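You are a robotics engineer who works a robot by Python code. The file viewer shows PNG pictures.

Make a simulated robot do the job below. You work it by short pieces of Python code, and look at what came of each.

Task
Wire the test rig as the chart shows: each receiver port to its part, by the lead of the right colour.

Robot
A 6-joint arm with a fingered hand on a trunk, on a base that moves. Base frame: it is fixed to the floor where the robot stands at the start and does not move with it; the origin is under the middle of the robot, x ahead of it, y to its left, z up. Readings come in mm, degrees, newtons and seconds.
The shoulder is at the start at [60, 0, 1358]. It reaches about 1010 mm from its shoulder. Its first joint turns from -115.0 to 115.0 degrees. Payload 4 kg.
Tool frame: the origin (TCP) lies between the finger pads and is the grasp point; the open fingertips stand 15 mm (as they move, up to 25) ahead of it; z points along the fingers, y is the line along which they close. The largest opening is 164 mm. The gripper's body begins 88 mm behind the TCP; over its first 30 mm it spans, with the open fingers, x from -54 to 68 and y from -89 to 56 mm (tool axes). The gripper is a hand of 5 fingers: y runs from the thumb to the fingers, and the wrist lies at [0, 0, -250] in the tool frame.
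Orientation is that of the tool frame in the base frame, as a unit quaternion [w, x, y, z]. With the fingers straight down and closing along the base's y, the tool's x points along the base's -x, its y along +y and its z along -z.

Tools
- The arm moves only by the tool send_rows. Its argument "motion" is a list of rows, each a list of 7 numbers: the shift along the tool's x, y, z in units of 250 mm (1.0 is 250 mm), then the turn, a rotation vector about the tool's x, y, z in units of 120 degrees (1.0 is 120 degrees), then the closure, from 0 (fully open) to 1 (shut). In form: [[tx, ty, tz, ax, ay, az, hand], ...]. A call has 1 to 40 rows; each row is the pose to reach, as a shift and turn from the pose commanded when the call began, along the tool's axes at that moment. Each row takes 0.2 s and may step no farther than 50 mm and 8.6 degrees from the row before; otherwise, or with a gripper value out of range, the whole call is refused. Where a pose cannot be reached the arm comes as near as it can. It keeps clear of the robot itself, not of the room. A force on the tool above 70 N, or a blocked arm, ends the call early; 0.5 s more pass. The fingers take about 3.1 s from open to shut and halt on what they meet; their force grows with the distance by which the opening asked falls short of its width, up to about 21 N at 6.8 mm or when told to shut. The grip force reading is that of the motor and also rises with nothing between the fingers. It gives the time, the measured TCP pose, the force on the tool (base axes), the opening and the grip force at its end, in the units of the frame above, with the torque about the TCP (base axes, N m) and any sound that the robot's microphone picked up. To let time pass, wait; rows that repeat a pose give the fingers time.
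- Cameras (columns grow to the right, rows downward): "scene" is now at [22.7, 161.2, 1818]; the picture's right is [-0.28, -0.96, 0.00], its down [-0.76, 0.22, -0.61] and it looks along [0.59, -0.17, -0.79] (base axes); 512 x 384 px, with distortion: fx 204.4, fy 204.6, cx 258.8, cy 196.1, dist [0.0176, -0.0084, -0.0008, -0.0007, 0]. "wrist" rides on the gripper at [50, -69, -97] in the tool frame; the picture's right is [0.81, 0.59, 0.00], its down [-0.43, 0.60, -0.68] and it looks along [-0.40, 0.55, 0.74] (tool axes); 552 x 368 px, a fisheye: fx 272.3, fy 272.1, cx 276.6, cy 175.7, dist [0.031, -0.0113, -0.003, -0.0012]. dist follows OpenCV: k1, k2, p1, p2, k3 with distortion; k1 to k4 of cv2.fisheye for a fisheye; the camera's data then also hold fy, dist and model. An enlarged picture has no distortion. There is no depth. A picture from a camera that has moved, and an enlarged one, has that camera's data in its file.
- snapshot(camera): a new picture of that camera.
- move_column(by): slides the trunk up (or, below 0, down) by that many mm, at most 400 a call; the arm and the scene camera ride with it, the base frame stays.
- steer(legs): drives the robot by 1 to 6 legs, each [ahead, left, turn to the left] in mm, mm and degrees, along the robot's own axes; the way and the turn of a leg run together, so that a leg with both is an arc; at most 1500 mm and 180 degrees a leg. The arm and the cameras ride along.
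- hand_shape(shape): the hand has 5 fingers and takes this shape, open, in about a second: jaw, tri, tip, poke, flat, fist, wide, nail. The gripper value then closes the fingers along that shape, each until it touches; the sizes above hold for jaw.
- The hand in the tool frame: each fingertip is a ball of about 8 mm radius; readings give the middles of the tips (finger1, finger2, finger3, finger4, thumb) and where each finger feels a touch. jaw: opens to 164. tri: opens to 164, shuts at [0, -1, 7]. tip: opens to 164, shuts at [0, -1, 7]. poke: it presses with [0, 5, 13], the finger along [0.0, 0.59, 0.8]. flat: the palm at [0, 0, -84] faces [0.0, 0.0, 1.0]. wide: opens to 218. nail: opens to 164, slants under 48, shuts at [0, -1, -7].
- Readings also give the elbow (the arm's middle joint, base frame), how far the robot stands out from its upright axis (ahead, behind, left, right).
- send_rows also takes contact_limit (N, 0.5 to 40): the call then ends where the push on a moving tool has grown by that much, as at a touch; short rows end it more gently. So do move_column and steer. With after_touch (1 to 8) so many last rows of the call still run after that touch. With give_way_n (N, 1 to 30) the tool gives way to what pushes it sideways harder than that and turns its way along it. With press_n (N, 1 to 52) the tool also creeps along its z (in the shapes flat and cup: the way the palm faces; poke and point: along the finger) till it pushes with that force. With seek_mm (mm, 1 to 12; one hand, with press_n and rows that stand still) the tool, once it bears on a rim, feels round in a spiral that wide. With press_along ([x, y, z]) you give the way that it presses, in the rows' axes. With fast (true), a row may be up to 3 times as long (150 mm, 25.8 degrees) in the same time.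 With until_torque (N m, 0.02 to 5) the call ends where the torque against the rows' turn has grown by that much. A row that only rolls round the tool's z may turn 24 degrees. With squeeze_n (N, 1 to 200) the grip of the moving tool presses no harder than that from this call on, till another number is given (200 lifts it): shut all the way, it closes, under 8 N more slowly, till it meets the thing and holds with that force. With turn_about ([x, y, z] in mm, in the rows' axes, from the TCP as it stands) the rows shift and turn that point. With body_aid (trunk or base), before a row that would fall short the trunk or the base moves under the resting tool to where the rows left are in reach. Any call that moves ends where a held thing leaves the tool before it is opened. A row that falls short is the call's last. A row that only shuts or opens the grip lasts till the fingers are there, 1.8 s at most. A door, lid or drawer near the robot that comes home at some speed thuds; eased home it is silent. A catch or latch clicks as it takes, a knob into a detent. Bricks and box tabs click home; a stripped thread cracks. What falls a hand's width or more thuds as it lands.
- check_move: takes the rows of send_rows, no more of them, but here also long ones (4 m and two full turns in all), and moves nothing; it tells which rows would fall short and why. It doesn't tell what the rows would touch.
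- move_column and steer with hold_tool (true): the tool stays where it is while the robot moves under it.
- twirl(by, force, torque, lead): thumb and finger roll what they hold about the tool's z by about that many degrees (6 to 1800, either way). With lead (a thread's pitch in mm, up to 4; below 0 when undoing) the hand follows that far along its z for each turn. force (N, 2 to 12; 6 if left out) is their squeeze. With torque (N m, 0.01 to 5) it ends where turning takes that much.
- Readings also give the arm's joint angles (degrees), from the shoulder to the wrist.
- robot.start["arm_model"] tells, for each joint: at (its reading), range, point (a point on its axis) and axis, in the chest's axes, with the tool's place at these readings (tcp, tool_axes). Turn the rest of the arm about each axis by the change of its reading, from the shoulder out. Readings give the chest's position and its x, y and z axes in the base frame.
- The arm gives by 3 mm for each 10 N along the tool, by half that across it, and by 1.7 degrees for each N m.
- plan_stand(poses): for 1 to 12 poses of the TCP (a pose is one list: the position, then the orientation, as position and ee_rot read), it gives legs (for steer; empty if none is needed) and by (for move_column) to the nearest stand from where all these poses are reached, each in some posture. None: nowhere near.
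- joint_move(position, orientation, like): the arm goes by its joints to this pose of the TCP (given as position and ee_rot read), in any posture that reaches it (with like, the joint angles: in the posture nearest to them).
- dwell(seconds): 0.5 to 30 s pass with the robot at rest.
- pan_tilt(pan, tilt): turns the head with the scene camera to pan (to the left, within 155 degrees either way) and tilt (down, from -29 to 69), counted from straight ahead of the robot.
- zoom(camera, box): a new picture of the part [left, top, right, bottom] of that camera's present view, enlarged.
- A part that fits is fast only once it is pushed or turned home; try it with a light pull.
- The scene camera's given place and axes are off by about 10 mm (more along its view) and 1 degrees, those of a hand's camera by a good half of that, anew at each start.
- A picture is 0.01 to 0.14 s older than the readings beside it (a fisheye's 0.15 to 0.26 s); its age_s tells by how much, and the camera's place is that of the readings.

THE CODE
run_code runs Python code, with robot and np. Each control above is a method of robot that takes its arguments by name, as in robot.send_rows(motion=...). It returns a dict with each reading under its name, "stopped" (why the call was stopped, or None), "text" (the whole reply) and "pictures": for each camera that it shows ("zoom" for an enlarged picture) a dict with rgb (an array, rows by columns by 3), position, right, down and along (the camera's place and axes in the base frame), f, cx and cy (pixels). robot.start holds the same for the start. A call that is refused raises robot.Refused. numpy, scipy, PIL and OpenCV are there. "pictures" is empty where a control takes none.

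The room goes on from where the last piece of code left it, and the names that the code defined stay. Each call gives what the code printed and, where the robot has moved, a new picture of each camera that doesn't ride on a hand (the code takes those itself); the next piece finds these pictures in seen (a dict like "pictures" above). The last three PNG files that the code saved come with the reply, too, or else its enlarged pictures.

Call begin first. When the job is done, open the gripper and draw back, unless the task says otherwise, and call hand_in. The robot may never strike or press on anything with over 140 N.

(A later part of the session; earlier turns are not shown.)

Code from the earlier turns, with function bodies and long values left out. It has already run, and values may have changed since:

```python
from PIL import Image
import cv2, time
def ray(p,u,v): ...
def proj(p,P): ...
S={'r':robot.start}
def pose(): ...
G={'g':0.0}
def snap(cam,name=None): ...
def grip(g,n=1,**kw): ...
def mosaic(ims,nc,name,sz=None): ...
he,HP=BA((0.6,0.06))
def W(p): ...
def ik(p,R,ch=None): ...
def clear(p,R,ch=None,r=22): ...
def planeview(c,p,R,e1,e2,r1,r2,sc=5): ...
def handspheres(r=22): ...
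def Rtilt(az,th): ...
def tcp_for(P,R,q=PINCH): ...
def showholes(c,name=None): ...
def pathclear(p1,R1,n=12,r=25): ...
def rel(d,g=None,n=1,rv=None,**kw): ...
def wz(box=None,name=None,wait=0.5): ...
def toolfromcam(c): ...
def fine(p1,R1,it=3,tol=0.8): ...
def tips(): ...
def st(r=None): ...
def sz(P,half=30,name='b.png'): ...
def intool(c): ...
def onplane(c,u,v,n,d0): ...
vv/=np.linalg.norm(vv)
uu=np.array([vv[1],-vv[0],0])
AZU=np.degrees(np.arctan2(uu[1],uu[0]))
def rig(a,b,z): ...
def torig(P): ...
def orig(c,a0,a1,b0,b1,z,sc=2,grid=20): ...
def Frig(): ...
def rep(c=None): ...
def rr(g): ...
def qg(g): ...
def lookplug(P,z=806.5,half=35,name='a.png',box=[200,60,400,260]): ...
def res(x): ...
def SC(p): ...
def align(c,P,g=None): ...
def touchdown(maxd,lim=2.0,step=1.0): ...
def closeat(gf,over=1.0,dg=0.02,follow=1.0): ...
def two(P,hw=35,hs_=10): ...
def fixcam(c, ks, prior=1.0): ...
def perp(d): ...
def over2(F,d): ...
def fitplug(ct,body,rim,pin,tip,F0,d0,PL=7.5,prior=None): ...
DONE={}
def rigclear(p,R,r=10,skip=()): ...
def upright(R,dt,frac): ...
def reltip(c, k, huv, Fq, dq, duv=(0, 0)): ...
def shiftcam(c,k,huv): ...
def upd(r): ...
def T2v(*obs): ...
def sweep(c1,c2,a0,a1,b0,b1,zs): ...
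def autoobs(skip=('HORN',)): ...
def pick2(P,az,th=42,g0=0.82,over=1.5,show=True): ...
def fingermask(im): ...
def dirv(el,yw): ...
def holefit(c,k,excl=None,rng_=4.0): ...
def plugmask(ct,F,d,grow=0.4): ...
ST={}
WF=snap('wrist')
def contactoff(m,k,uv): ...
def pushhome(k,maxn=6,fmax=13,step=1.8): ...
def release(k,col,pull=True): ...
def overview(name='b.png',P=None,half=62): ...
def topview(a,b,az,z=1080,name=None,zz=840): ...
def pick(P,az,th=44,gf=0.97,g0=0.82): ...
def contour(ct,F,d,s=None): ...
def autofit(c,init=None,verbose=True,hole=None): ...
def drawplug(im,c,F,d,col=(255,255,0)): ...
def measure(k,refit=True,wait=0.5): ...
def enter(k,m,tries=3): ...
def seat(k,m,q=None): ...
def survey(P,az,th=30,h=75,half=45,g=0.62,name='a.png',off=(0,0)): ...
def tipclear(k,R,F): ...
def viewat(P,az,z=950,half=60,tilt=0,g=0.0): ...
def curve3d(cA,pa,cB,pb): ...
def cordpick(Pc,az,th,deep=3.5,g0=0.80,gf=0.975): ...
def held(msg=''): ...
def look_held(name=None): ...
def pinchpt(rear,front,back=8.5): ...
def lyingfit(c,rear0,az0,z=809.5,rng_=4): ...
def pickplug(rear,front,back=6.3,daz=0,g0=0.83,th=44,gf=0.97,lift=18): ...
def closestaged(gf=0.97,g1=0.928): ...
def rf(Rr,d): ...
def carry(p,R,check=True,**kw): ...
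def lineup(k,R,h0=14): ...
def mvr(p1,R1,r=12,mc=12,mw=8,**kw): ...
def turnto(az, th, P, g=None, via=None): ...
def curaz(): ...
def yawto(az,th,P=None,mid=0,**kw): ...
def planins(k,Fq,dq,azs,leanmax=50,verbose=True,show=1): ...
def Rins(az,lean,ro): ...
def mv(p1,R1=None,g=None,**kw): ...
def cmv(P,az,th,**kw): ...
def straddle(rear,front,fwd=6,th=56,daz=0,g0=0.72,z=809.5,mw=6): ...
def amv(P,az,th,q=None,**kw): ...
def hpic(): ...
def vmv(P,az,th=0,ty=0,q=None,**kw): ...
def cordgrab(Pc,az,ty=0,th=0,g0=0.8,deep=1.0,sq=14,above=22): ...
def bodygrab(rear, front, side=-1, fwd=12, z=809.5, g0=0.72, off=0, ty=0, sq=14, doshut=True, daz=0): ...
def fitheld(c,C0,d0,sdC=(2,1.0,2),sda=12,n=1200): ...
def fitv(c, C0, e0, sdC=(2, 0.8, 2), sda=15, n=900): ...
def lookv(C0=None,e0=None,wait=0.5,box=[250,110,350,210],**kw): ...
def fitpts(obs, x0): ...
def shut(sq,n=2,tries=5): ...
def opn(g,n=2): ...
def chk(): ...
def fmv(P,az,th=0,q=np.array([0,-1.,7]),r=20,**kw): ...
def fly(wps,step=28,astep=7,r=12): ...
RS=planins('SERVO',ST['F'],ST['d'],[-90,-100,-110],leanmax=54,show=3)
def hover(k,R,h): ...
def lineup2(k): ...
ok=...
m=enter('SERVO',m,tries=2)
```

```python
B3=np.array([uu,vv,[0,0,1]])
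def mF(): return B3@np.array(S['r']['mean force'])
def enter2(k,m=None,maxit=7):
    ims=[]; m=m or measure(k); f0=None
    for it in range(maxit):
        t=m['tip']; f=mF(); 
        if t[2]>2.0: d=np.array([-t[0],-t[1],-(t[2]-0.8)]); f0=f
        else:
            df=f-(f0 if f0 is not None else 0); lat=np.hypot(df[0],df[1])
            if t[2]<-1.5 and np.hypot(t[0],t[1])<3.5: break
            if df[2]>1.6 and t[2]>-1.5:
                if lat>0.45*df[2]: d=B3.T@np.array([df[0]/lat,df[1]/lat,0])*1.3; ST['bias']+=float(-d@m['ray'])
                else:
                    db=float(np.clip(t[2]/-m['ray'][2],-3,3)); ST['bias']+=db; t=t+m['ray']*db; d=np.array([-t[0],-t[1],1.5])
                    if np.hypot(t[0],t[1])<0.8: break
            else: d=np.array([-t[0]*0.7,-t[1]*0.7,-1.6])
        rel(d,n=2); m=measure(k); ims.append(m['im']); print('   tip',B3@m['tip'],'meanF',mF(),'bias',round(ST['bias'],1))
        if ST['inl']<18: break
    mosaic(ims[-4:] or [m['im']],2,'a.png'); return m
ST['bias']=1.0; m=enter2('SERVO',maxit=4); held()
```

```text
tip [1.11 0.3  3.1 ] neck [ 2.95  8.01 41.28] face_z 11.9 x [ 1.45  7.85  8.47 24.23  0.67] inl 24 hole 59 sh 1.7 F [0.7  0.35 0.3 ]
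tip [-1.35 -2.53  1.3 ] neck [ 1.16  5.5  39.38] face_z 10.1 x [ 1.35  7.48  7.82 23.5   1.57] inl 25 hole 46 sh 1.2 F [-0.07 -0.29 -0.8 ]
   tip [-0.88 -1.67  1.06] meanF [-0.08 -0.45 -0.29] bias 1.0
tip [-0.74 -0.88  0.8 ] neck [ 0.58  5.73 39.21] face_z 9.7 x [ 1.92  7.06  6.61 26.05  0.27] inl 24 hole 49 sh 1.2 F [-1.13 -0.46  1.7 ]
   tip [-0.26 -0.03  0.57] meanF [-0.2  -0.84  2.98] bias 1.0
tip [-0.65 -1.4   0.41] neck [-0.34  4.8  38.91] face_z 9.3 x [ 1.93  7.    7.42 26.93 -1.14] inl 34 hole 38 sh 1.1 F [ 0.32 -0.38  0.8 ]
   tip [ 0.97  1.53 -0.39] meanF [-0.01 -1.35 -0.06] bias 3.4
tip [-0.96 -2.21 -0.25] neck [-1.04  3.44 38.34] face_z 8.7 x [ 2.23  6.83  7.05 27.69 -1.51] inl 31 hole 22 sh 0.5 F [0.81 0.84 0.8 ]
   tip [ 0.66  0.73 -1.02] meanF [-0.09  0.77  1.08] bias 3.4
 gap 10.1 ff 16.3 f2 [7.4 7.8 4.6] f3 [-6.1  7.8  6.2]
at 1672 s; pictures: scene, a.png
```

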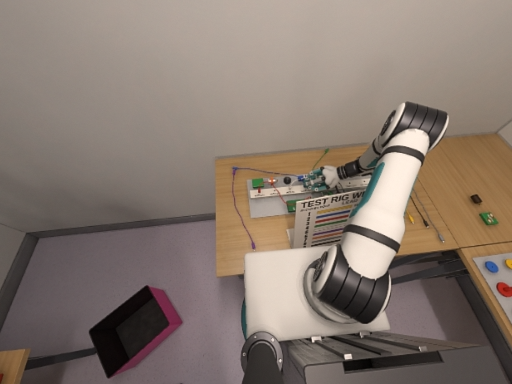

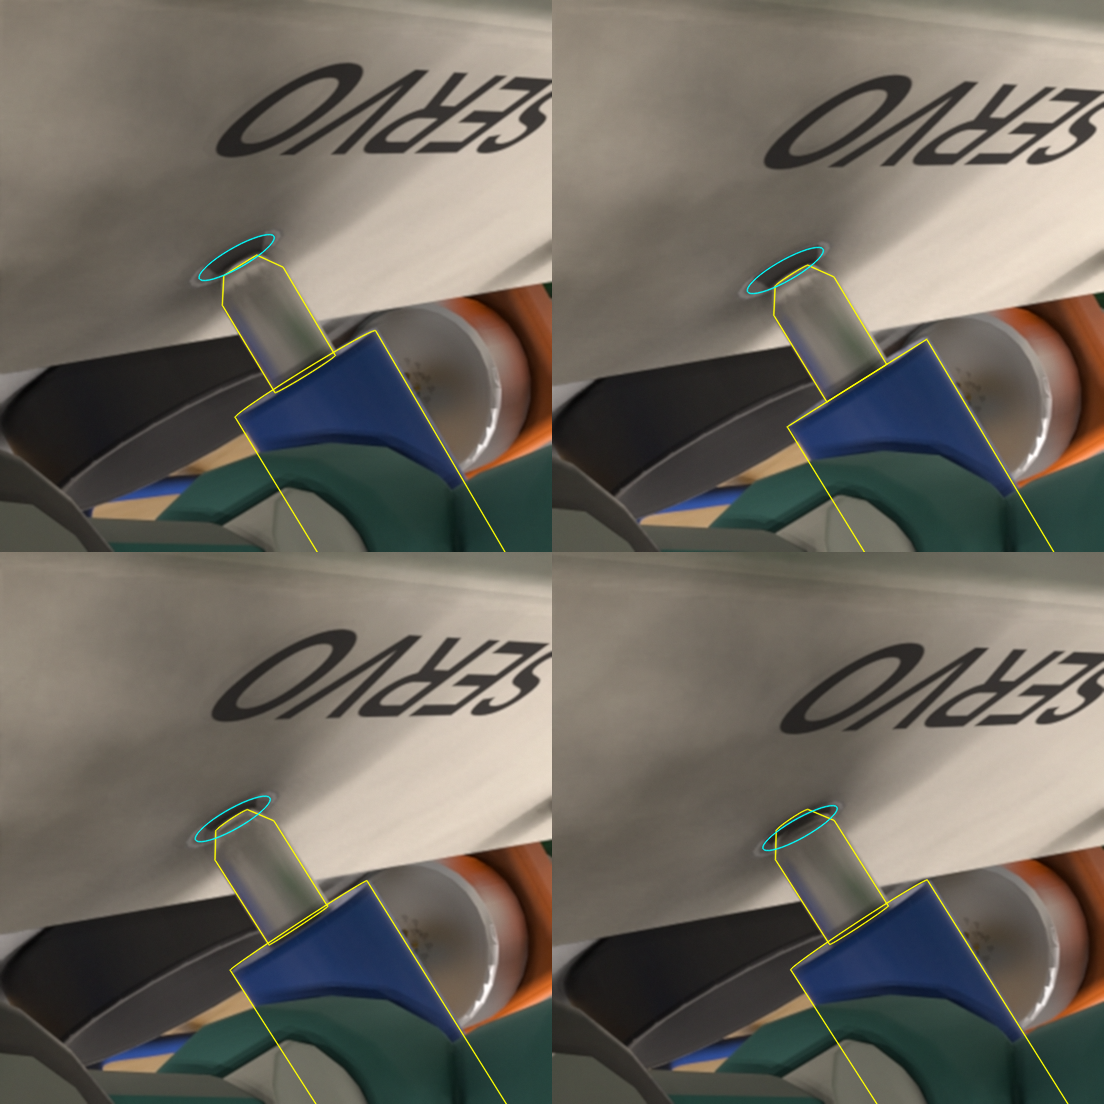

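```python
m=enter2('SERVO',m,maxit=2); held(); print(S['r'].get('touch'),S['r']['torque'])
c=wz([255,95,305,145],wait=0); Image.fromarray(c['rgb']).save('b.png')
```

```text
tip [ 2.39 -2.69 -1.71] neck [-0.78 -1.97 37.15] face_z 7.3 x [ 2.95  6.13  4.08 35.56 -4.72] inl 23 hole 21 sh 2.9 F [0.06 1.63 0.2 ]
   tip [ 3.96  0.29 -2.41] meanF [0.62 0.51 1.01] bias 3.4
tip [ 3.53 -1.74 -2.17] neck [-2.15 -2.73 36.4 ] face_z 6.7 x [ 2.72  5.38  4.19 38.6  -7.96] inl 22 hole 23 sh 3.5 F [0.24 1.48 3.7 ]
   tip [ 5.14  1.23 -2.86] meanF [1.02 1.55 3.05] bias 3.4
 gap 10.0 ff 16.7 f2 [7.4 7.8 4.6] f3 [-6.1  8.4  6.1]
None [0.05, -0.01, 0.0]
at 1675 s; pictures: scene, a.png, b.png
```

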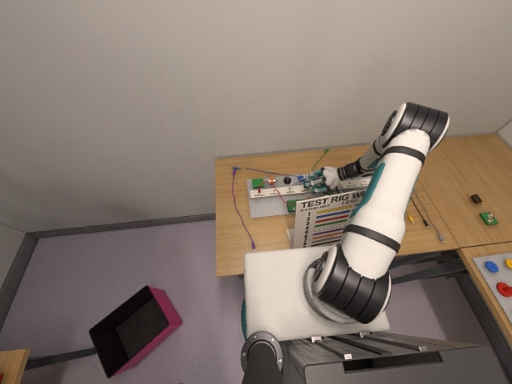

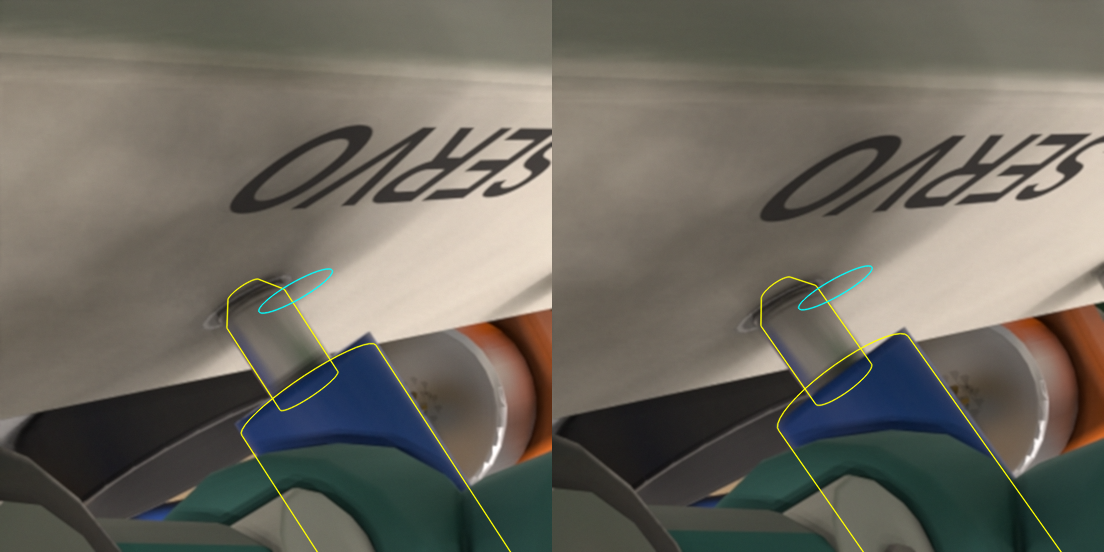

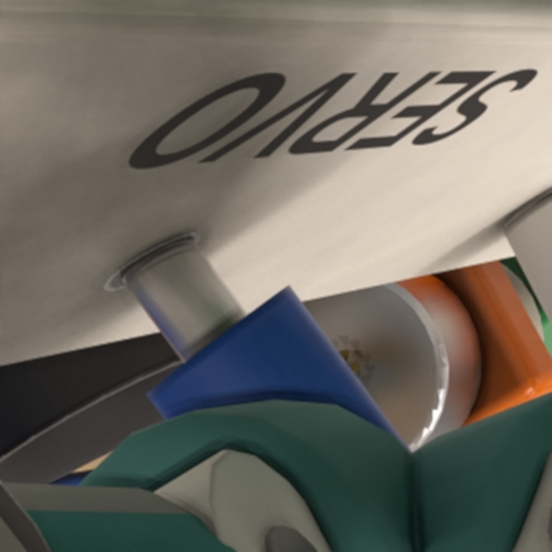

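```python
def seat2(k,q=None,fmax=12.5):
    c=wz([235,85,325,175],wait=0); p,R=toolfromcam(c); p=(p+pose()[0])/2
    if q is None: q=np.array([0.5*np.array(S['r']['fingertips'])[1:3,0].mean()+0.3,10.3,10.6])
    return seat(k,dict(p=p,R=R),q)
ok=seat2('SERVO',q=np.array([1.0,9.3,10.0])); print(ok)
```

```text
stand up by [ 2.08 -5.46  0.  ]
 F [0.55 2.29 6.53] [ 82.97  66.31 861.4 ]
 F [0.26 2.   6.94] [ 83.71  63.27 857.7 ]
z 857.2 F [0.29 1.27 9.11] snap False
z 857.0 F [ 0.27  0.79 10.13] snap False
z 855.4 F [ 0.09  0.82 11.62] snap False
   >> heard: snap
z 852.5 F [0.2  0.2  8.12] snap True
z 850.1 F [-0.66 -0.34  7.35] snap True
z 850.1 F [-1.01 -1.19 11.67] snap True
seated neck in tool [ 0.23 15.32  6.4 ] [[8.2, 9.6, 7.6], [-6.5, 9.0, 7.0]]
True
at 1686 s; pictures: scene, a.png
```

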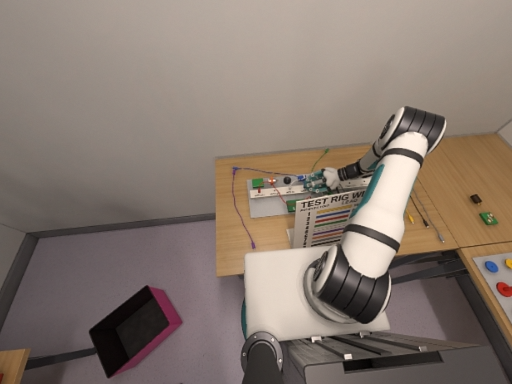

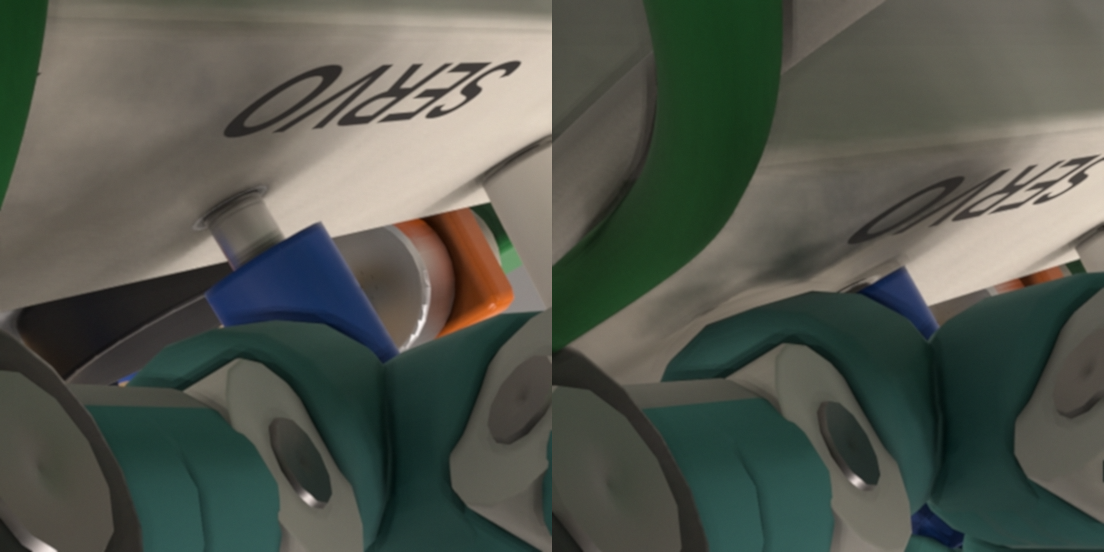

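```python
c=release('SERVO','blue')
c1=wz([225,40,345,160]); rel([0,0,45],n=3); print(Frig())
s=W(snap('wrist')); u,v=proj(s,HP['SERVO']+[0,0,12]).round().astype(int).tolist(); print(u,v); c2=wz([u-35,max(0,v-35),u+35,max(0,v-35)+70])
mosaic([c['rgb'],c1['rgb'],drawplug(c2['rgb'].copy(),c2,HP['SERVO'],[0,0,-1])],3,'a.png'); overview(P=rig(180,250,820),half=62)
```

```text
pull -3.69 z 851.6
   >> heard: pop
after [-0.23  0.36 -0.9 ]
[ 1.25 -0.8   0.4 ]
245 44
at 1701 s; pictures: scene, a.png, b.png
```

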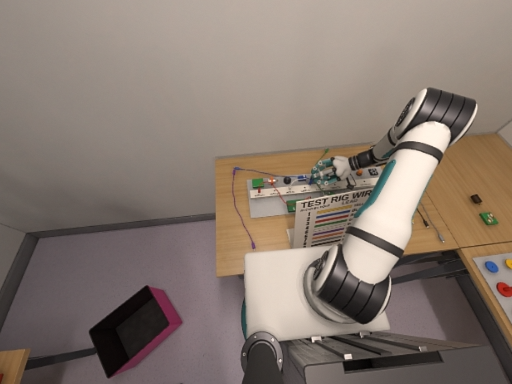

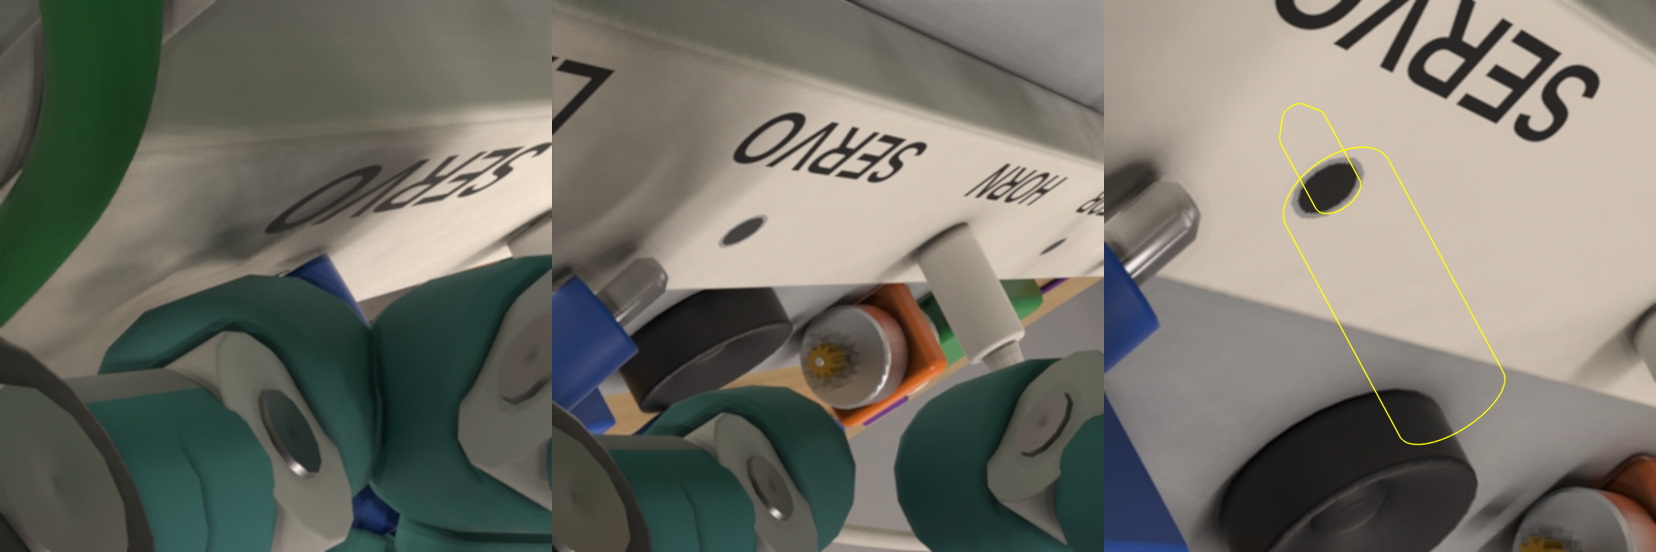

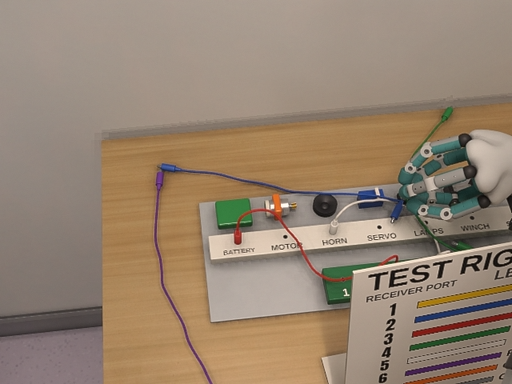

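```python
DONE.pop('SERVO',None)
c1=wz([130,0,400,270],wait=0); Image.fromarray(c1['rgb']).save('a.png'); cs=overview(P=rig(110,50,850),half=24); print(torig(tips()).round(0),S['r'].get('touch'))
```

```text
[[ 63.  48. 919.]
 [ 73.  58. 937.]
 [ 93.  54. 937.]
 [ 98.  41. 918.]
 [ 80.  37. 909.]] None
at 1701 s; pictures: a.png, b.png
```

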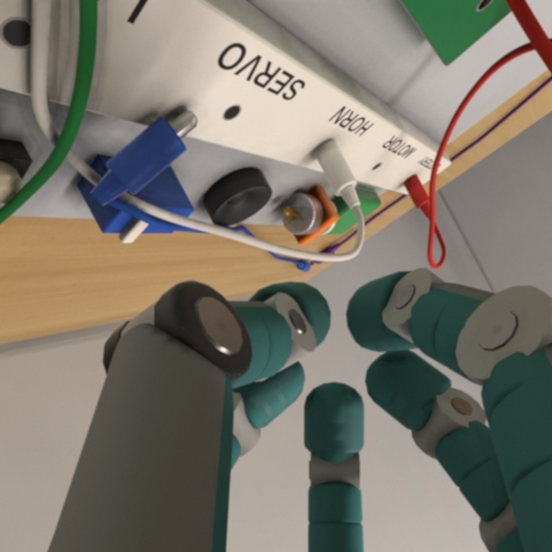

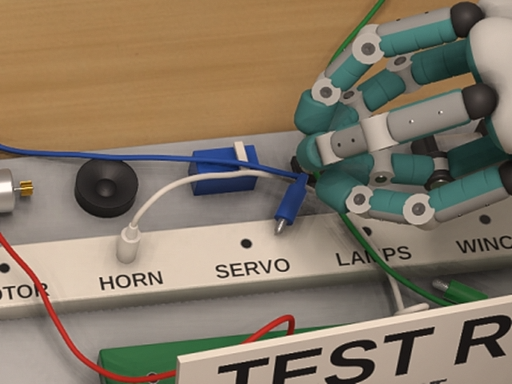

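```python
rel([0,0,40],n=2); mv(rig(110,30,985),Rtilt(AZU-90,-20))
c2=viewat(rig(110,50,835),-90,z=960,half=40,tilt=5); c3=viewat(rig(110,50,835),-150,z=960,half=40,tilt=5)
mosaic([c2['rgb'],c3['rgb']],2,'a.png')
```

```text
at 1709 s; pictures: scene, a.png
```

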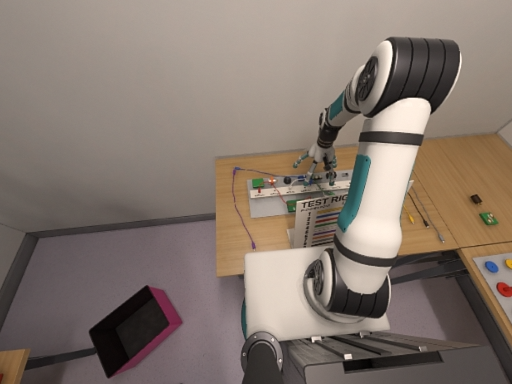

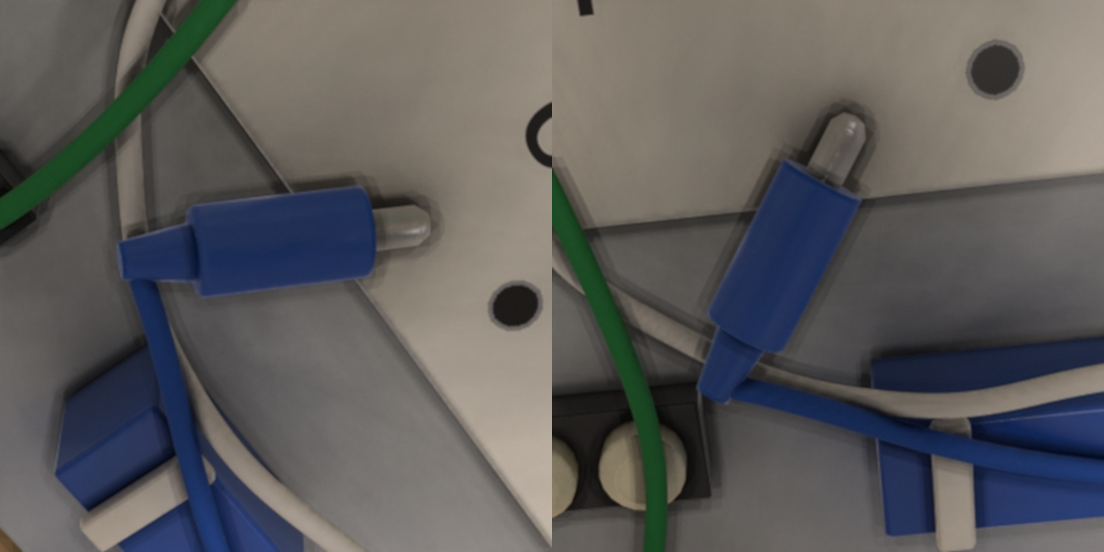

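```python
F,d=fitpts([(c2,430,226,9),(c2,122,260,-33),(c2,194,251,-24),(c3,853-552,113,9),(c3,713-552,392,-33),(c3,744-552,333,-24)],[*rig(100,52,832),np.radians(AZU+155),0.2])
print(curve3d(c2,[(148,290),(165,350),(178,410),(190,470),(210,540)],c3,[(735-552,388),(800-552,403),(880-552,425),(960-552,447),(1040-552,461),(1100-552,469)]).round(1))
print(curve3d(c2,[(150,10),(128,90),(130,170),(135,230),(190,370),(220,430),(270,490),(340,545)],c3,[(0,255),(70,305),(150,352),(215,376),(300,397),(380,406),(460,398),(548,377)]).round(1))
mosaic([drawplug(c2['rgb'].copy(),c2,F,d),drawplug(c3['rgb'].copy(),c3,F,d)],2,'a.png')
```

```text
front [ 94.76  51.16 835.18] centre [104.6   44.63 837.32] tip [ 87.38  56.05 833.58] neck [121.82  33.2  841.06] az 146.44091531373257 pitch 10.264639714814965 res 0.34
[[121.6  37.9 842.7   0. ]
 [125.6  46.7 841.6   0. ]
 [130.   55.6 840.6   0.1]
 [135.3  65.5 838.5   0. ]
 [141.4  78.7 835.3   0. ]]
[[102.2  11.7 831.6   0.9]
 [110.6  18.3 829.2   0.1]
 [116.5  26.5 831.3   0. ]
 [120.8  33.3 832.6   0. ]
 [124.8  51.5 840.8   0.1]
 [126.7  61.3 841.8   0. ]
 [125.7  72.  844.9   0. ]
 [120.3  81.3 852.8   0. ]]
at 1709 s; pictures: a.png
```

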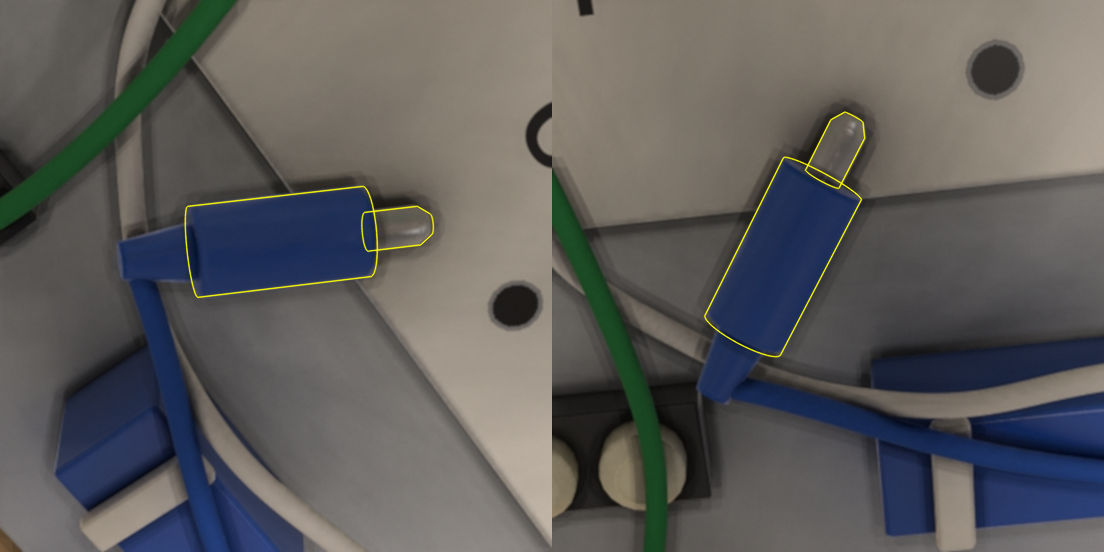

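```python
yawto(56,0,rig(130,50,1000)); upd(robot.hand_shape(shape='tip')); G['g']=0.0; grip(0.87,12)
C=F-10.5*d+[0,0,-1.5]; q=np.array([0,-1.3,7.]); vmv(C+[0,0,50],56,q=q); vmv(C+[0,0,20],56,q=q)
c=wz([220,80,380,240]); p,R_=toolfromcam(c); e=C-((p+pose()[0])/2+R_@q); print(e); im0=drawplug(c['rgb'].copy(),c,F,d)
rel([e[0],e[1],-10],n=2); upd(robot.dwell(seconds=0.5)); r=rel([0,0,e[2]+10],n=6,contact_limit=3); print(r['stopped'],torig(tips()).round(0),Frig(),r.get('touch'))
c1=wz([220,80,380,240]); mosaic([im0,c1['rgb']],2,'a.png')
```

```text
[ -2.39  -0.85 -17.46]
None [[217.   9. 855.]
 [103.  23. 836.]
 [ 85.  36. 837.]
 [ 33. 131. 848.]
 [112.  56. 837.]] [ 0.19  0.37 -0.1 ] None
at 1728 s; pictures: scene, a.png
```

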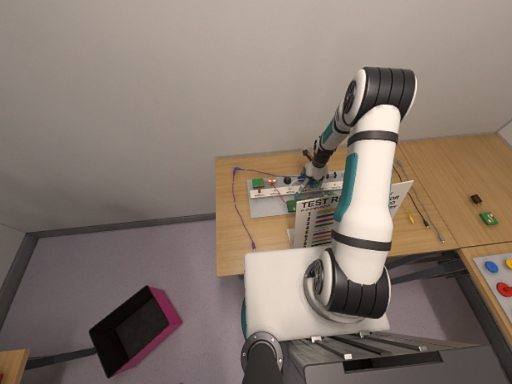

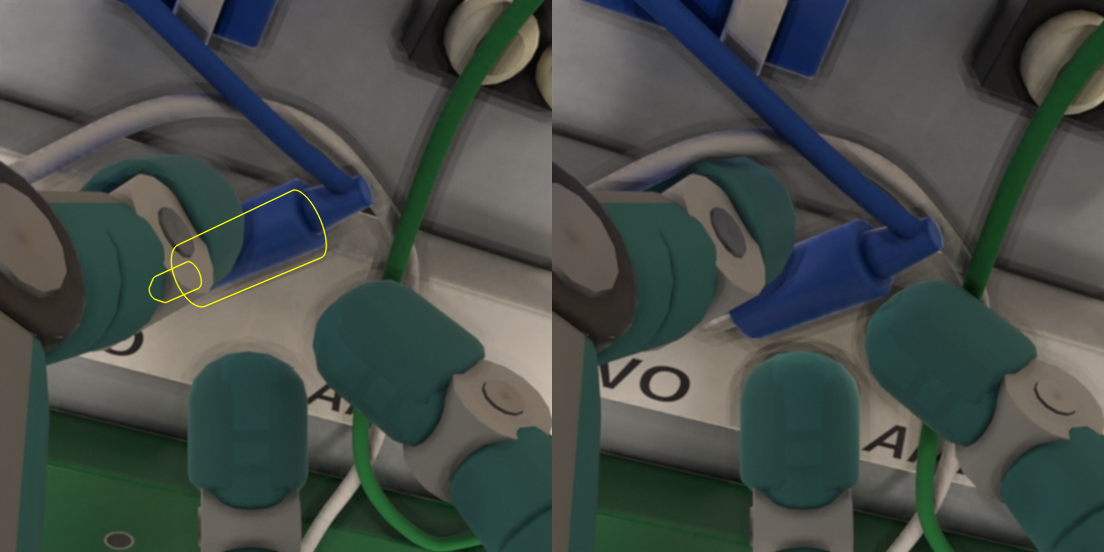

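```python
r=rel([0,0,-3],n=3,contact_limit=2.5); print(r['stopped'],tips()[:,2].round(0),r.get('touch')); gp=shut(10); c1=wz([220,80,380,240])
assert 5<gp<11
rel([0,0,30],n=4); held(); print(S['r'].get('touch')); c2=wz([180,20,460,300]); mosaic([c1['rgb'],c2['rgb']],2,'a.png')
```

```text
None [852. 834. 834. 846. 835.] None
shut gap 11.5 ff 9.9 f2 [7.  9.8 6.1] f3 [-7.5  9.6  6.1]
[None, [4.8, 5.0, 6.8], [-4.6, 5.5, 7.8], None, [0.3, -6.8, 6.2]] [-0.48 -0.3  -0.2 ]
Traceback (most recent call last):
  File "code257", line 2, in <module>
    assert 5<gp<11
           ^^^^^^^
AssertionError
at 1731 s; pictures: scene, 2073_zoom.png
```

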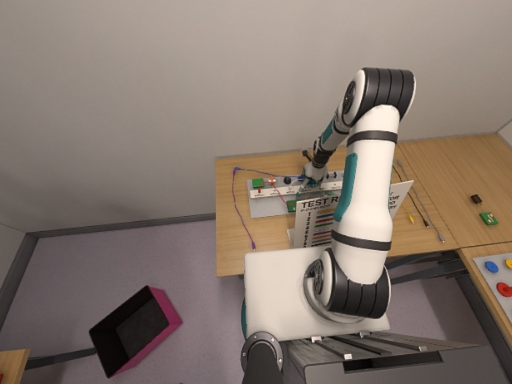

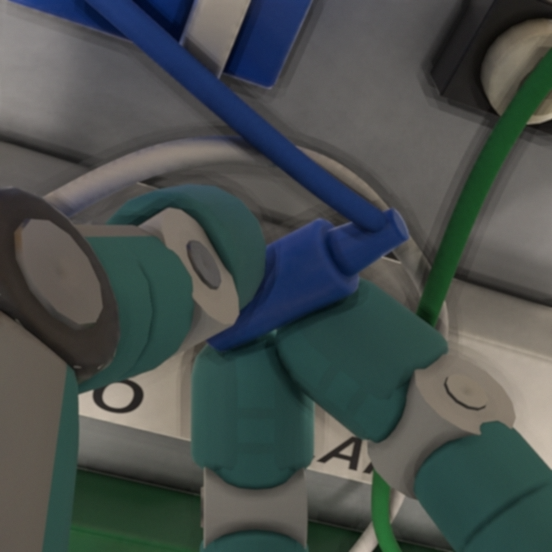

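```python
def chk(): 
    held(); t=S['r'].get('touch'); print(t); assert S['r']['finger_gap']>4.5
rel([0,0,40],n=4); chk()
vmv(rig(170,55,900),100); vmv(rig(235,60,880),150); vmv(rig(245,45,850),188); chk(); vmv(rig(245,35,822),188,step=15); upd(robot.dwell(seconds=0.5))
def setdown(g=0.8,up=35):
    for i in range(3):
        tz=tips()[1:3,2].min(); 
        if tz<810.8: break
        rel([0,0,-(tz-808.5)],n=max(2,int((tz-808.5)/1.5)),contact_limit=3); upd(robot.dwell(seconds=0.5))
        if mF()[2]>1.2: break
    print('down',tips()[:,2].round(0),mF()); rel([0,0,0.8]); opn(g); rel([0,0,up],n=3)
setdown(); overview(P=rig(180,250,820),half=62)
```

```text
gap 11.4 ff 9.8 f2 [7.  9.8 6.1] f3 [-7.5  9.6  6.1]
[None, [6.8, 5.0, 7.4], [-5.1, 7.0, 8.1], None, [-0.5, -6.7, 6.5]]
 gap 10.0 ff 10.2 f2 [7.  9.8 6.1] f3 [-7.2  8.6  5.7]
[None, [5.4, 4.4, 7.6], [-5.1, 5.3, 8.0], None, [-0.7, -8.1, 7.1]]
down [811. 811. 811. 811. 810.] [ 0.23 -0.16  0.98]
at 1746 s; pictures: scene, b.png
```

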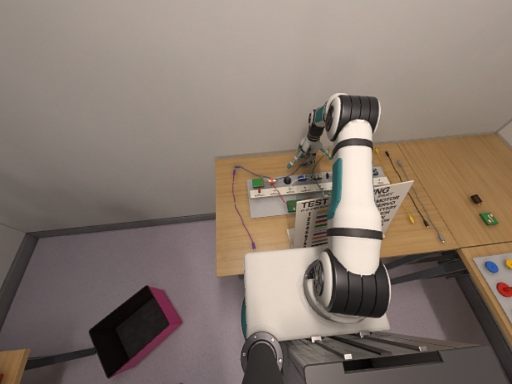

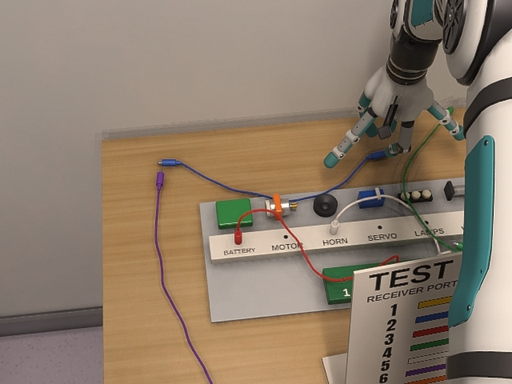

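```python
def release(k,col,pull=True,g=0.74):
    for i in range(6):
        rel([0,0,1.2],n=2); upd(robot.dwell(seconds=0.5)); f=S['r']['mean force'][2]
        if f<(-1.0 if pull else 1.5): break
    print('pull',f,'z',pose()[0][2]); S['heard']=None
    R=pose()[1]; g0=G['g']; yh=R[:,1]
    grip(0.88,2)
    # open further while drawing back along the fingers and up, so the low-side fingers stay off the rig
    rel(-R[:,2]*5+[0,0,7],g=0.80,n=4); upd(robot.dwell(seconds=0.5)); f=mF(); print('open',f,S['r'].get('touch'))
    if np.linalg.norm(f)>3.5: raise RuntimeError('force while letting go')
    r=rel(-R[:,2]*25+[0,0,14],g=g,n=5,contact_limit=3); print(r['stopped'],Frig())
    r=rel(-R[:,2]*15+[0,0,35],n=3); print('after',Frig(),S['heard'])
    if S['heard'] is None: DONE[k]=col
vmv(rig(230,60,930),235); upd(robot.hand_shape(shape='jaw')); G['g']=0.0; grip(0.62,8)
c=survey(rig(245,35,809.5),-80,g=0.62,th=36,off=(-6,0))
```

```text
at 1755 s; pictures: scene, a.png
```

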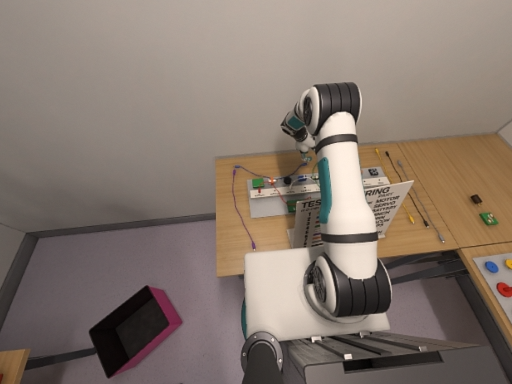

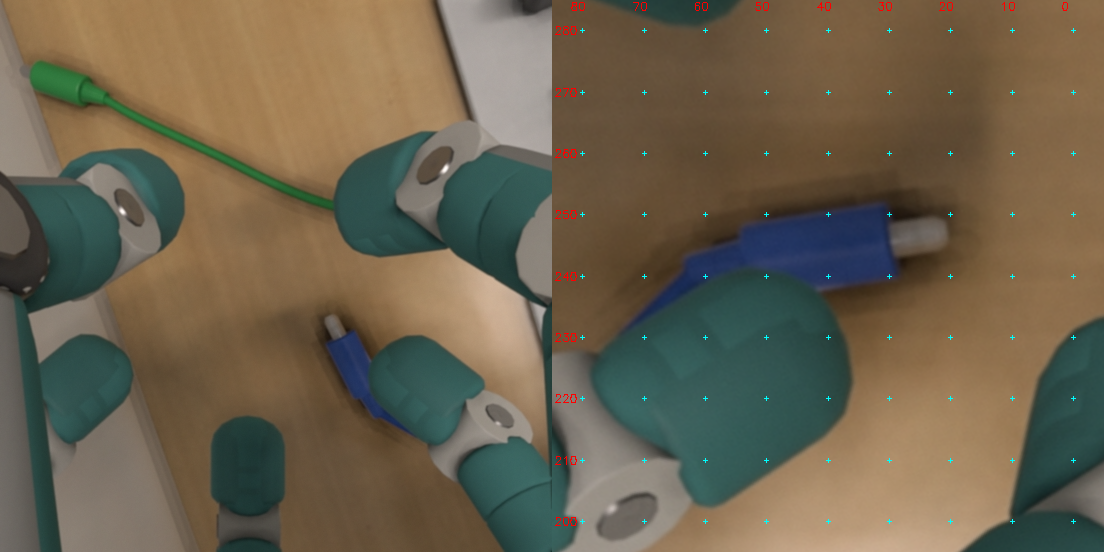

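```python
pickplug((242.3,53.3),(246,29.5),back=5.7,daz=0,lift=14,th=47)
```

```text
pinch [241.42  58.93 809.5 ] az -81.2 {'q': array([ -8.,  74.,  71., -64.,  54., -44.]), 'm': 26.7, 'chart': 117.0, 'wall': 60.0, 'table': -0.2} [(20.7, 'plate', 9), (25.6, 'horn', 10), (33.1, 'servo', 3)]
touch True [809.8  808.73] None
again True [808.92 808.73] None
fit score 31 along 4.1 lateral -1.3 az -79 mid z 808.5
fit score 31 along 1.1 lateral 0.8 az -80 mid z 808.4
fit score 32 along -0.1 lateral 0.0 az -81 mid z 810.2
stage1 gap 11.4 ff 0.0 f2 [ 8.2 11.3  6.3] f3 [-8.1 11.1  6.7]
tips z [808.5  808.51] [None, [1.7, 12.2, 10.8], None, None, None] [-0.17, -0.2, 0.9]
[0.04, 0.18, 1.31] [[11.5, -4.3, 6.2], [7.9, 9.1, 5.4], [-8.3, 9.1, 7.2], [-10.8, -3.7, 6.0], [-0.3, -11.6, 6.3]] None
closed gap 8.7 ff 13.3 f2 [7.9 9.1 5.4] f3 [-8.3  9.1  7.2]
fit [ 1.27  9.17  8.1  28.88 -7.63] inl 27 gap 5.8 ff 0.0 f2 [7.2 8.8 6. ] f3 [-7.2  9.2  7.1]
F [ -2.72 -16.86  22.46] [[10.1, -4.0, 6.5], [7.2, 8.8, 6.0], [-7.2, 9.2, 7.1], [-10.8, -2.6, 6.4], [-0.2, -10.5, 5.8]]
at 1779 s; pictures: scene, a.png
```

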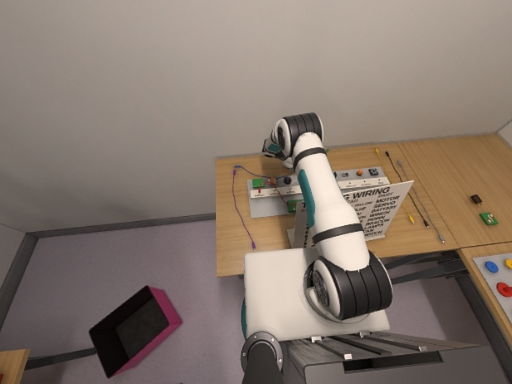

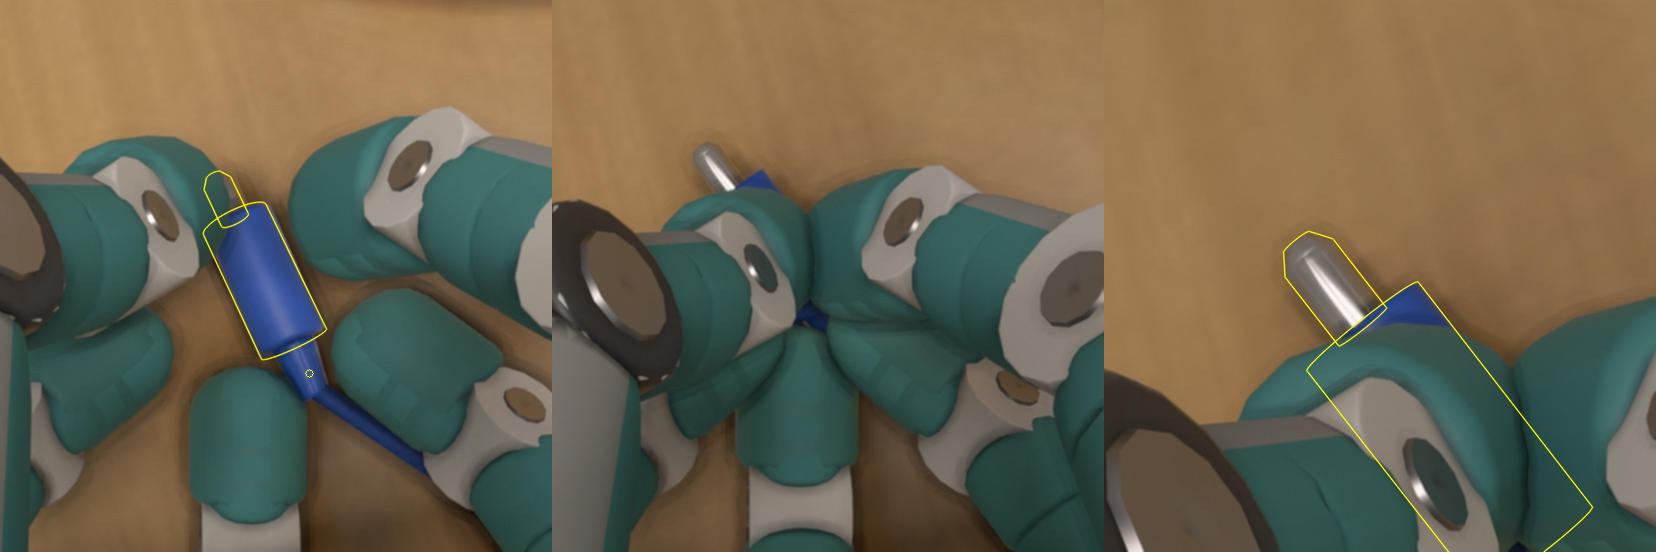

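```python
def putback(lift=14):
    rel([0,0,-(lift-3.5)],n=4,contact_limit=4); p,R=pose(); y=R[:,1]
    rel(-y*0.81*83*(G['g']-0.83)+[0,0,1.5],g=0.83,n=4); rel([0,0,14],n=2)
    c=wz([220,80,380,240]); return c
def relocate(c,rear,front,rng_=6):
    az=np.degrees(np.arctan2(front[1]-rear[1],front[0]-rear[0])); Rr,d,sc=lyingfit(c,rig(rear[0],rear[1],809.5),AZU+az,z=808.5,rng_=rng_); r_,f_=rf(Rr,d); print('found',r_,f_,round(sc)); 
    Image.fromarray(drawplug(c['rgb'].copy(),c,Rr+24*d,d)).save('a.png'); assert sc>18; return tuple(r_),tuple(f_)
c=putback(); r_,f_=relocate(c,(242.3,53.3),(246,29.5))
pickplug(r_,f_,back=3.8,lift=14,th=46)
```

```text
found [239.04  54.66] [247.67  32.27] 34
pinch [237.67  58.2  809.5 ] az -68.9 {'q': array([ -7.,  69.,  83., -78.,  45., -39.]), 'm': 36.0, 'chart': 137.0, 'wall': 74.0, 'table': -0.2} [(11.7, 'plate', 9), (13.8, 'horn', 10), (21.4, 'servo', 10)]
touch True [808.54 809.3 ] [None, [12.8, 25.3, 12.3], [-11.5, 25.3, 11.9], None, None]
fit score 32 along 1.1 lateral -1.2 az -69 mid z 809.2
fit score 36 along 0.4 lateral -0.7 az -68 mid z 809.4
stage1 gap 14.7 ff 3.1 f2 [5.  7.8 3. ] f3 [-6.1  8.5  3.5]
tips z [810.43 811.82] [None, None, [-2.5, 10.4, 10.8], None, None] [-0.08, 0.01, 0.4]
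[-0.18, 0.34, -0.08] [[7.6, -3.1, 4.9], [8.6, 8.4, 4.4], [-7.1, 8.0, 6.1], [-9.2, -2.9, 5.7], [-0.6, -10.3, 4.5]] None
closed gap 9.6 ff 14.9 f2 [8.6 8.4 4.4] f3 [-7.1  8.   6.1]
fit [ 2.01  7.84  7.68 25.74 -0.96] inl 38 gap 8.2 ff 10.6 f2 [8.4 8.7 5.9] f3 [-5.9  8.   5.9]
F [  1.51 -19.18  20.71] [[6.4, -2.1, 3.9], [8.4, 8.7, 5.9], [-5.9, 8.0, 5.9], [-7.9, -2.9, 4.8], [-0.3, -9.7, 6.0]]
at 1799 s; pictures: scene, a.png
```

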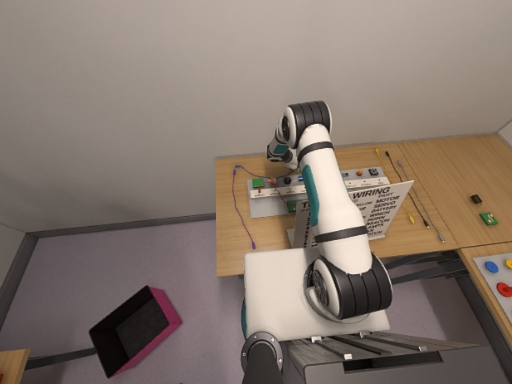

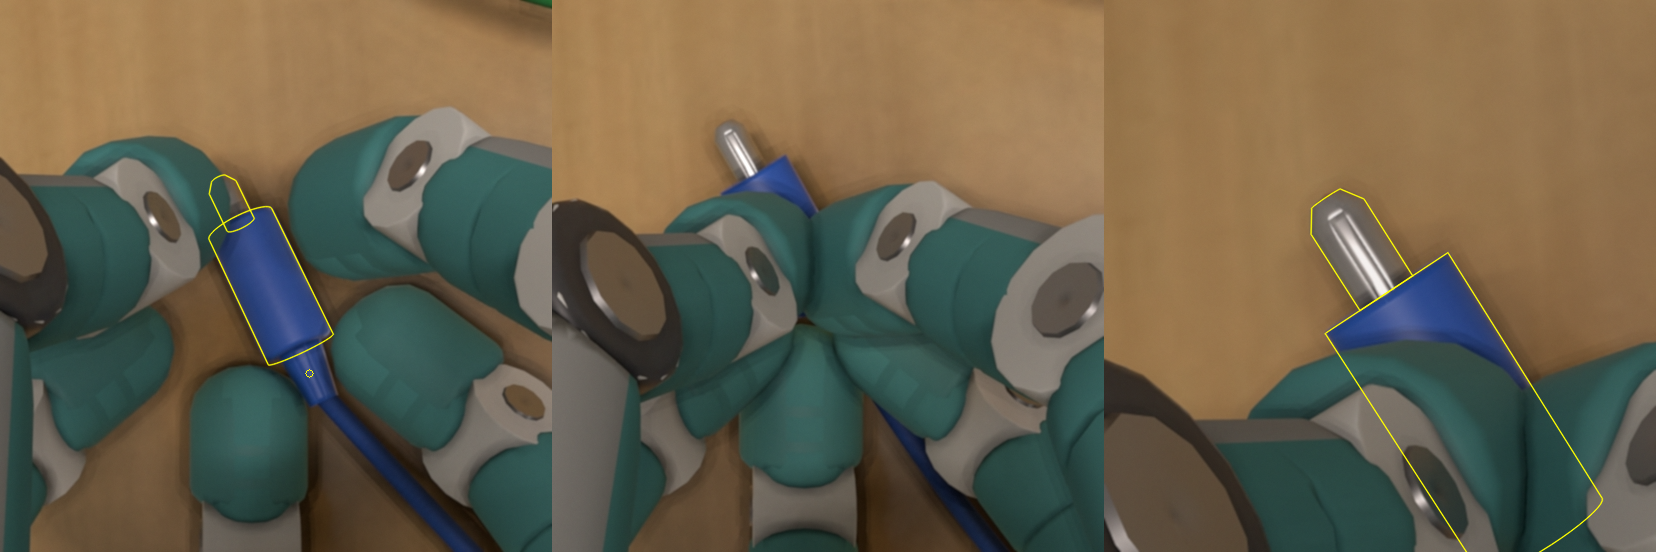

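```python
def measure(k,refit=True,wait=0.5):
    wc=intool(WF); u,v=proj(wc,ST['F']+4*ST['d']).round().astype(int).tolist()
    c=wz([u-38,v-44,u+38,v+32],wait=wait); ct=intool(c)
    if refit:
        F,d,x,inl=autofit(c,ST['x'],False); ST['inl']=inl
        w=0.5 if (abs(x[3]-ST['x'][3])<4 and abs(x[4]-ST['x'][4])<4) else 1.0
        # keep the sideways part of the new fit, smooth its depth
        r0=(F-ct['position'])/np.linalg.norm(F-ct['position']); dep=((F+9*d)-(ST['F']+9*ST['d']))@r0; F=F-r0*dep*(1-w)
        ST.update(F=F,d=d,x=x)
    F,d=ST['F'],ST['d']; huv,sc_=holefit(c,k,plugmask(ct,F,d),3.0)
    o,r_=ray(c,*huv); w_=HP[k]-o; sh=w_-r_*(w_@r_)
    if sc_<35 or (ST.get('shk')==k and sc_<55 and np.linalg.norm(sh-ST['sh'])>1.8):
        sh=ST['sh'] if ST.get('shk')==k else np.zeros(3); r_=w_/np.linalg.norm(w_)
    else: ST['sh']=sh; ST['shk']=k
    p,R=toolfromcam(c); p=p+sh; pr=pose()[0]; p=p+r_*((pr-p)@r_)*0.4
    b=ST['bias']*r_; tip=p+R@(F+9*d)-HP[k]+b; neck=p+R@(F-30*d)-HP[k]+b; face=p+R@F-HP[k]+b
    im=drawplug(c['rgb'].copy(),ct,F,d); t=np.linspace(0,2*np.pi,40); cs=dict(c); cs['position']=c['position']+sh
    cv2.polylines(im,[(proj(cs,HP[k]+3.15*np.stack([np.cos(t),np.sin(t),0*t],1))*16).astype(np.int32)],True,(0,255,255),1,cv2.LINE_AA,4)
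    print(f"tip {B3@tip} lean {B3[:2]@(neck-tip)} e {ST['x'][3]:.0f} yaw {ST['x'][4]:.0f} inl {ST['inl']} hole {sc_:.0f} F {mF()} ff {S['r']['finger_force']}")
    return dict(tip=tip,neck=neck,face=face,im=im,c=c,p=p,R=R,hs=sc_,ray=r_)
def enter2(k,m=None,maxit=8):
    ims=[]; m=m or measure(k); f0=None; bad=0
    for it in range(maxit):
        t=m['tip']; f=mF()
        if t[2]>2.2 or f0 is None:
            f0=f if t[2]>0.8 else np.zeros(3)
        df=f-f0; lat=np.hypot(df[0],df[1])
        if t[2]>2.2: d=np.array([-t[0],-t[1],-(t[2]-1.0)])
        elif t[2]<-1.7: break
        elif df[2]>2.8:
            if lat>0.4*df[2]: d=B3.T@np.array([df[0]/lat,df[1]/lat,0])*1.3; ST['bias']+=float(-d@m['ray'])*0.7
            else:
                db=float(np.clip(t[2]/-m['ray'][2],-2.5,2.5)); ST['bias']+=db; t=t+m['ray']*db; d=np.array([-t[0],-t[1],1.5]); bad+=1
                if bad>2: break
        elif t[2]<-0.3: d=np.array([0,0,-1.5])
        else: d=np.array([-t[0]*0.7,-t[1]*0.7,-1.6])
        rel(d,n=2); m=measure(k); ims.append(m['im'])
        if ST['inl']<17: break
    print('bias',ST['bias']); mosaic(ims[-4:] or [m['im']],2,'a.png'); return m
RS=planins('SERVO',ST['F'],ST['d'],[-90,-100],leanmax=53,show=2); ST['shk']=None; ST['bias']=3.0
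ok=fly([(rig(225,66,875),Rtilt(AZU-80,20)),(rig(140,66,915),Rtilt(AZU-90,-25)),(hover('SERVO',RS,45),RS),(hover('SERVO',RS,13),RS)])
assert ok
m=lineup2('SERVO'); m=enter2('SERVO',m)
```

```text
SERVO cost,az,lean,roll,tilt,m,chart,rig [   9.  -100.    53.     0.    11.3   13.3   60.     5.8] ((5.8, 'rail', 24), array([  33.,   65.,   91.,   53.,   65., -156.]))
SERVO cost,az,lean,roll,tilt,m,chart,rig [  9.5 -90.   53.    4.   12.3   9.4  75.    5.9] ((5.9, 'rail', 24), array([  32.,   67.,   86.,   48.,   69., -160.]))
tip [-3.75  6.75 14.71] lean [8.29 2.44] e 31 yaw 12 inl 9 hole 69 F [0.4  0.12 0.2 ] ff 0.0
 gap 4.7 ff 0.0 f2 [ 7.2 10.2  8.5] f3 [-7.3  9.2  8.2]
Traceback (most recent call last):
  File "code262", line 43, in <module>
    m=lineup2('SERVO'); m=enter2('SERVO',m)
  File "code247", line 6, in lineup2
    Image.fromarray(m['im']).save('a.png'); raise RuntimeError('doubtful fit')
                                            ^^^^^^^^^^^^^^^^^^^^^^^^^^^^^^^^^^
RuntimeError: doubtful fit
at 1804 s; pictures: scene, a.png
```

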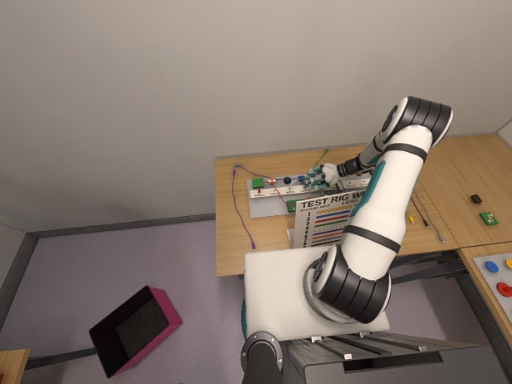

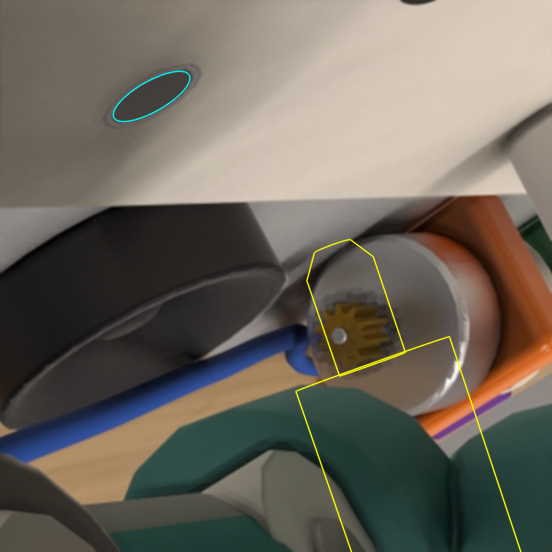

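```python
import inspect, time
names=[n for n,v in globals().items() if callable(v) and getattr(v,'__module__',None) in (None,'__main__','builtins') or (callable(v) and hasattr(v,'__code__') and v.__code__.co_filename.startswith('<'))]
rel([0,0,90],n=4); print(torig(pose()[0]),curaz())
opn(0.5)
yawto(-100,0,rig(60,120,1000))
c=topview(120,180,-100+90,z=1080)
Image.fromarray(orig(c,-60,340,0,420,815,1.5,40)).save('a.png')
overview()
```

```text
[ 85.64  73.09 965.8 ] 260.049904852572
at 1814 s; pictures: scene, a.png, b.png
```

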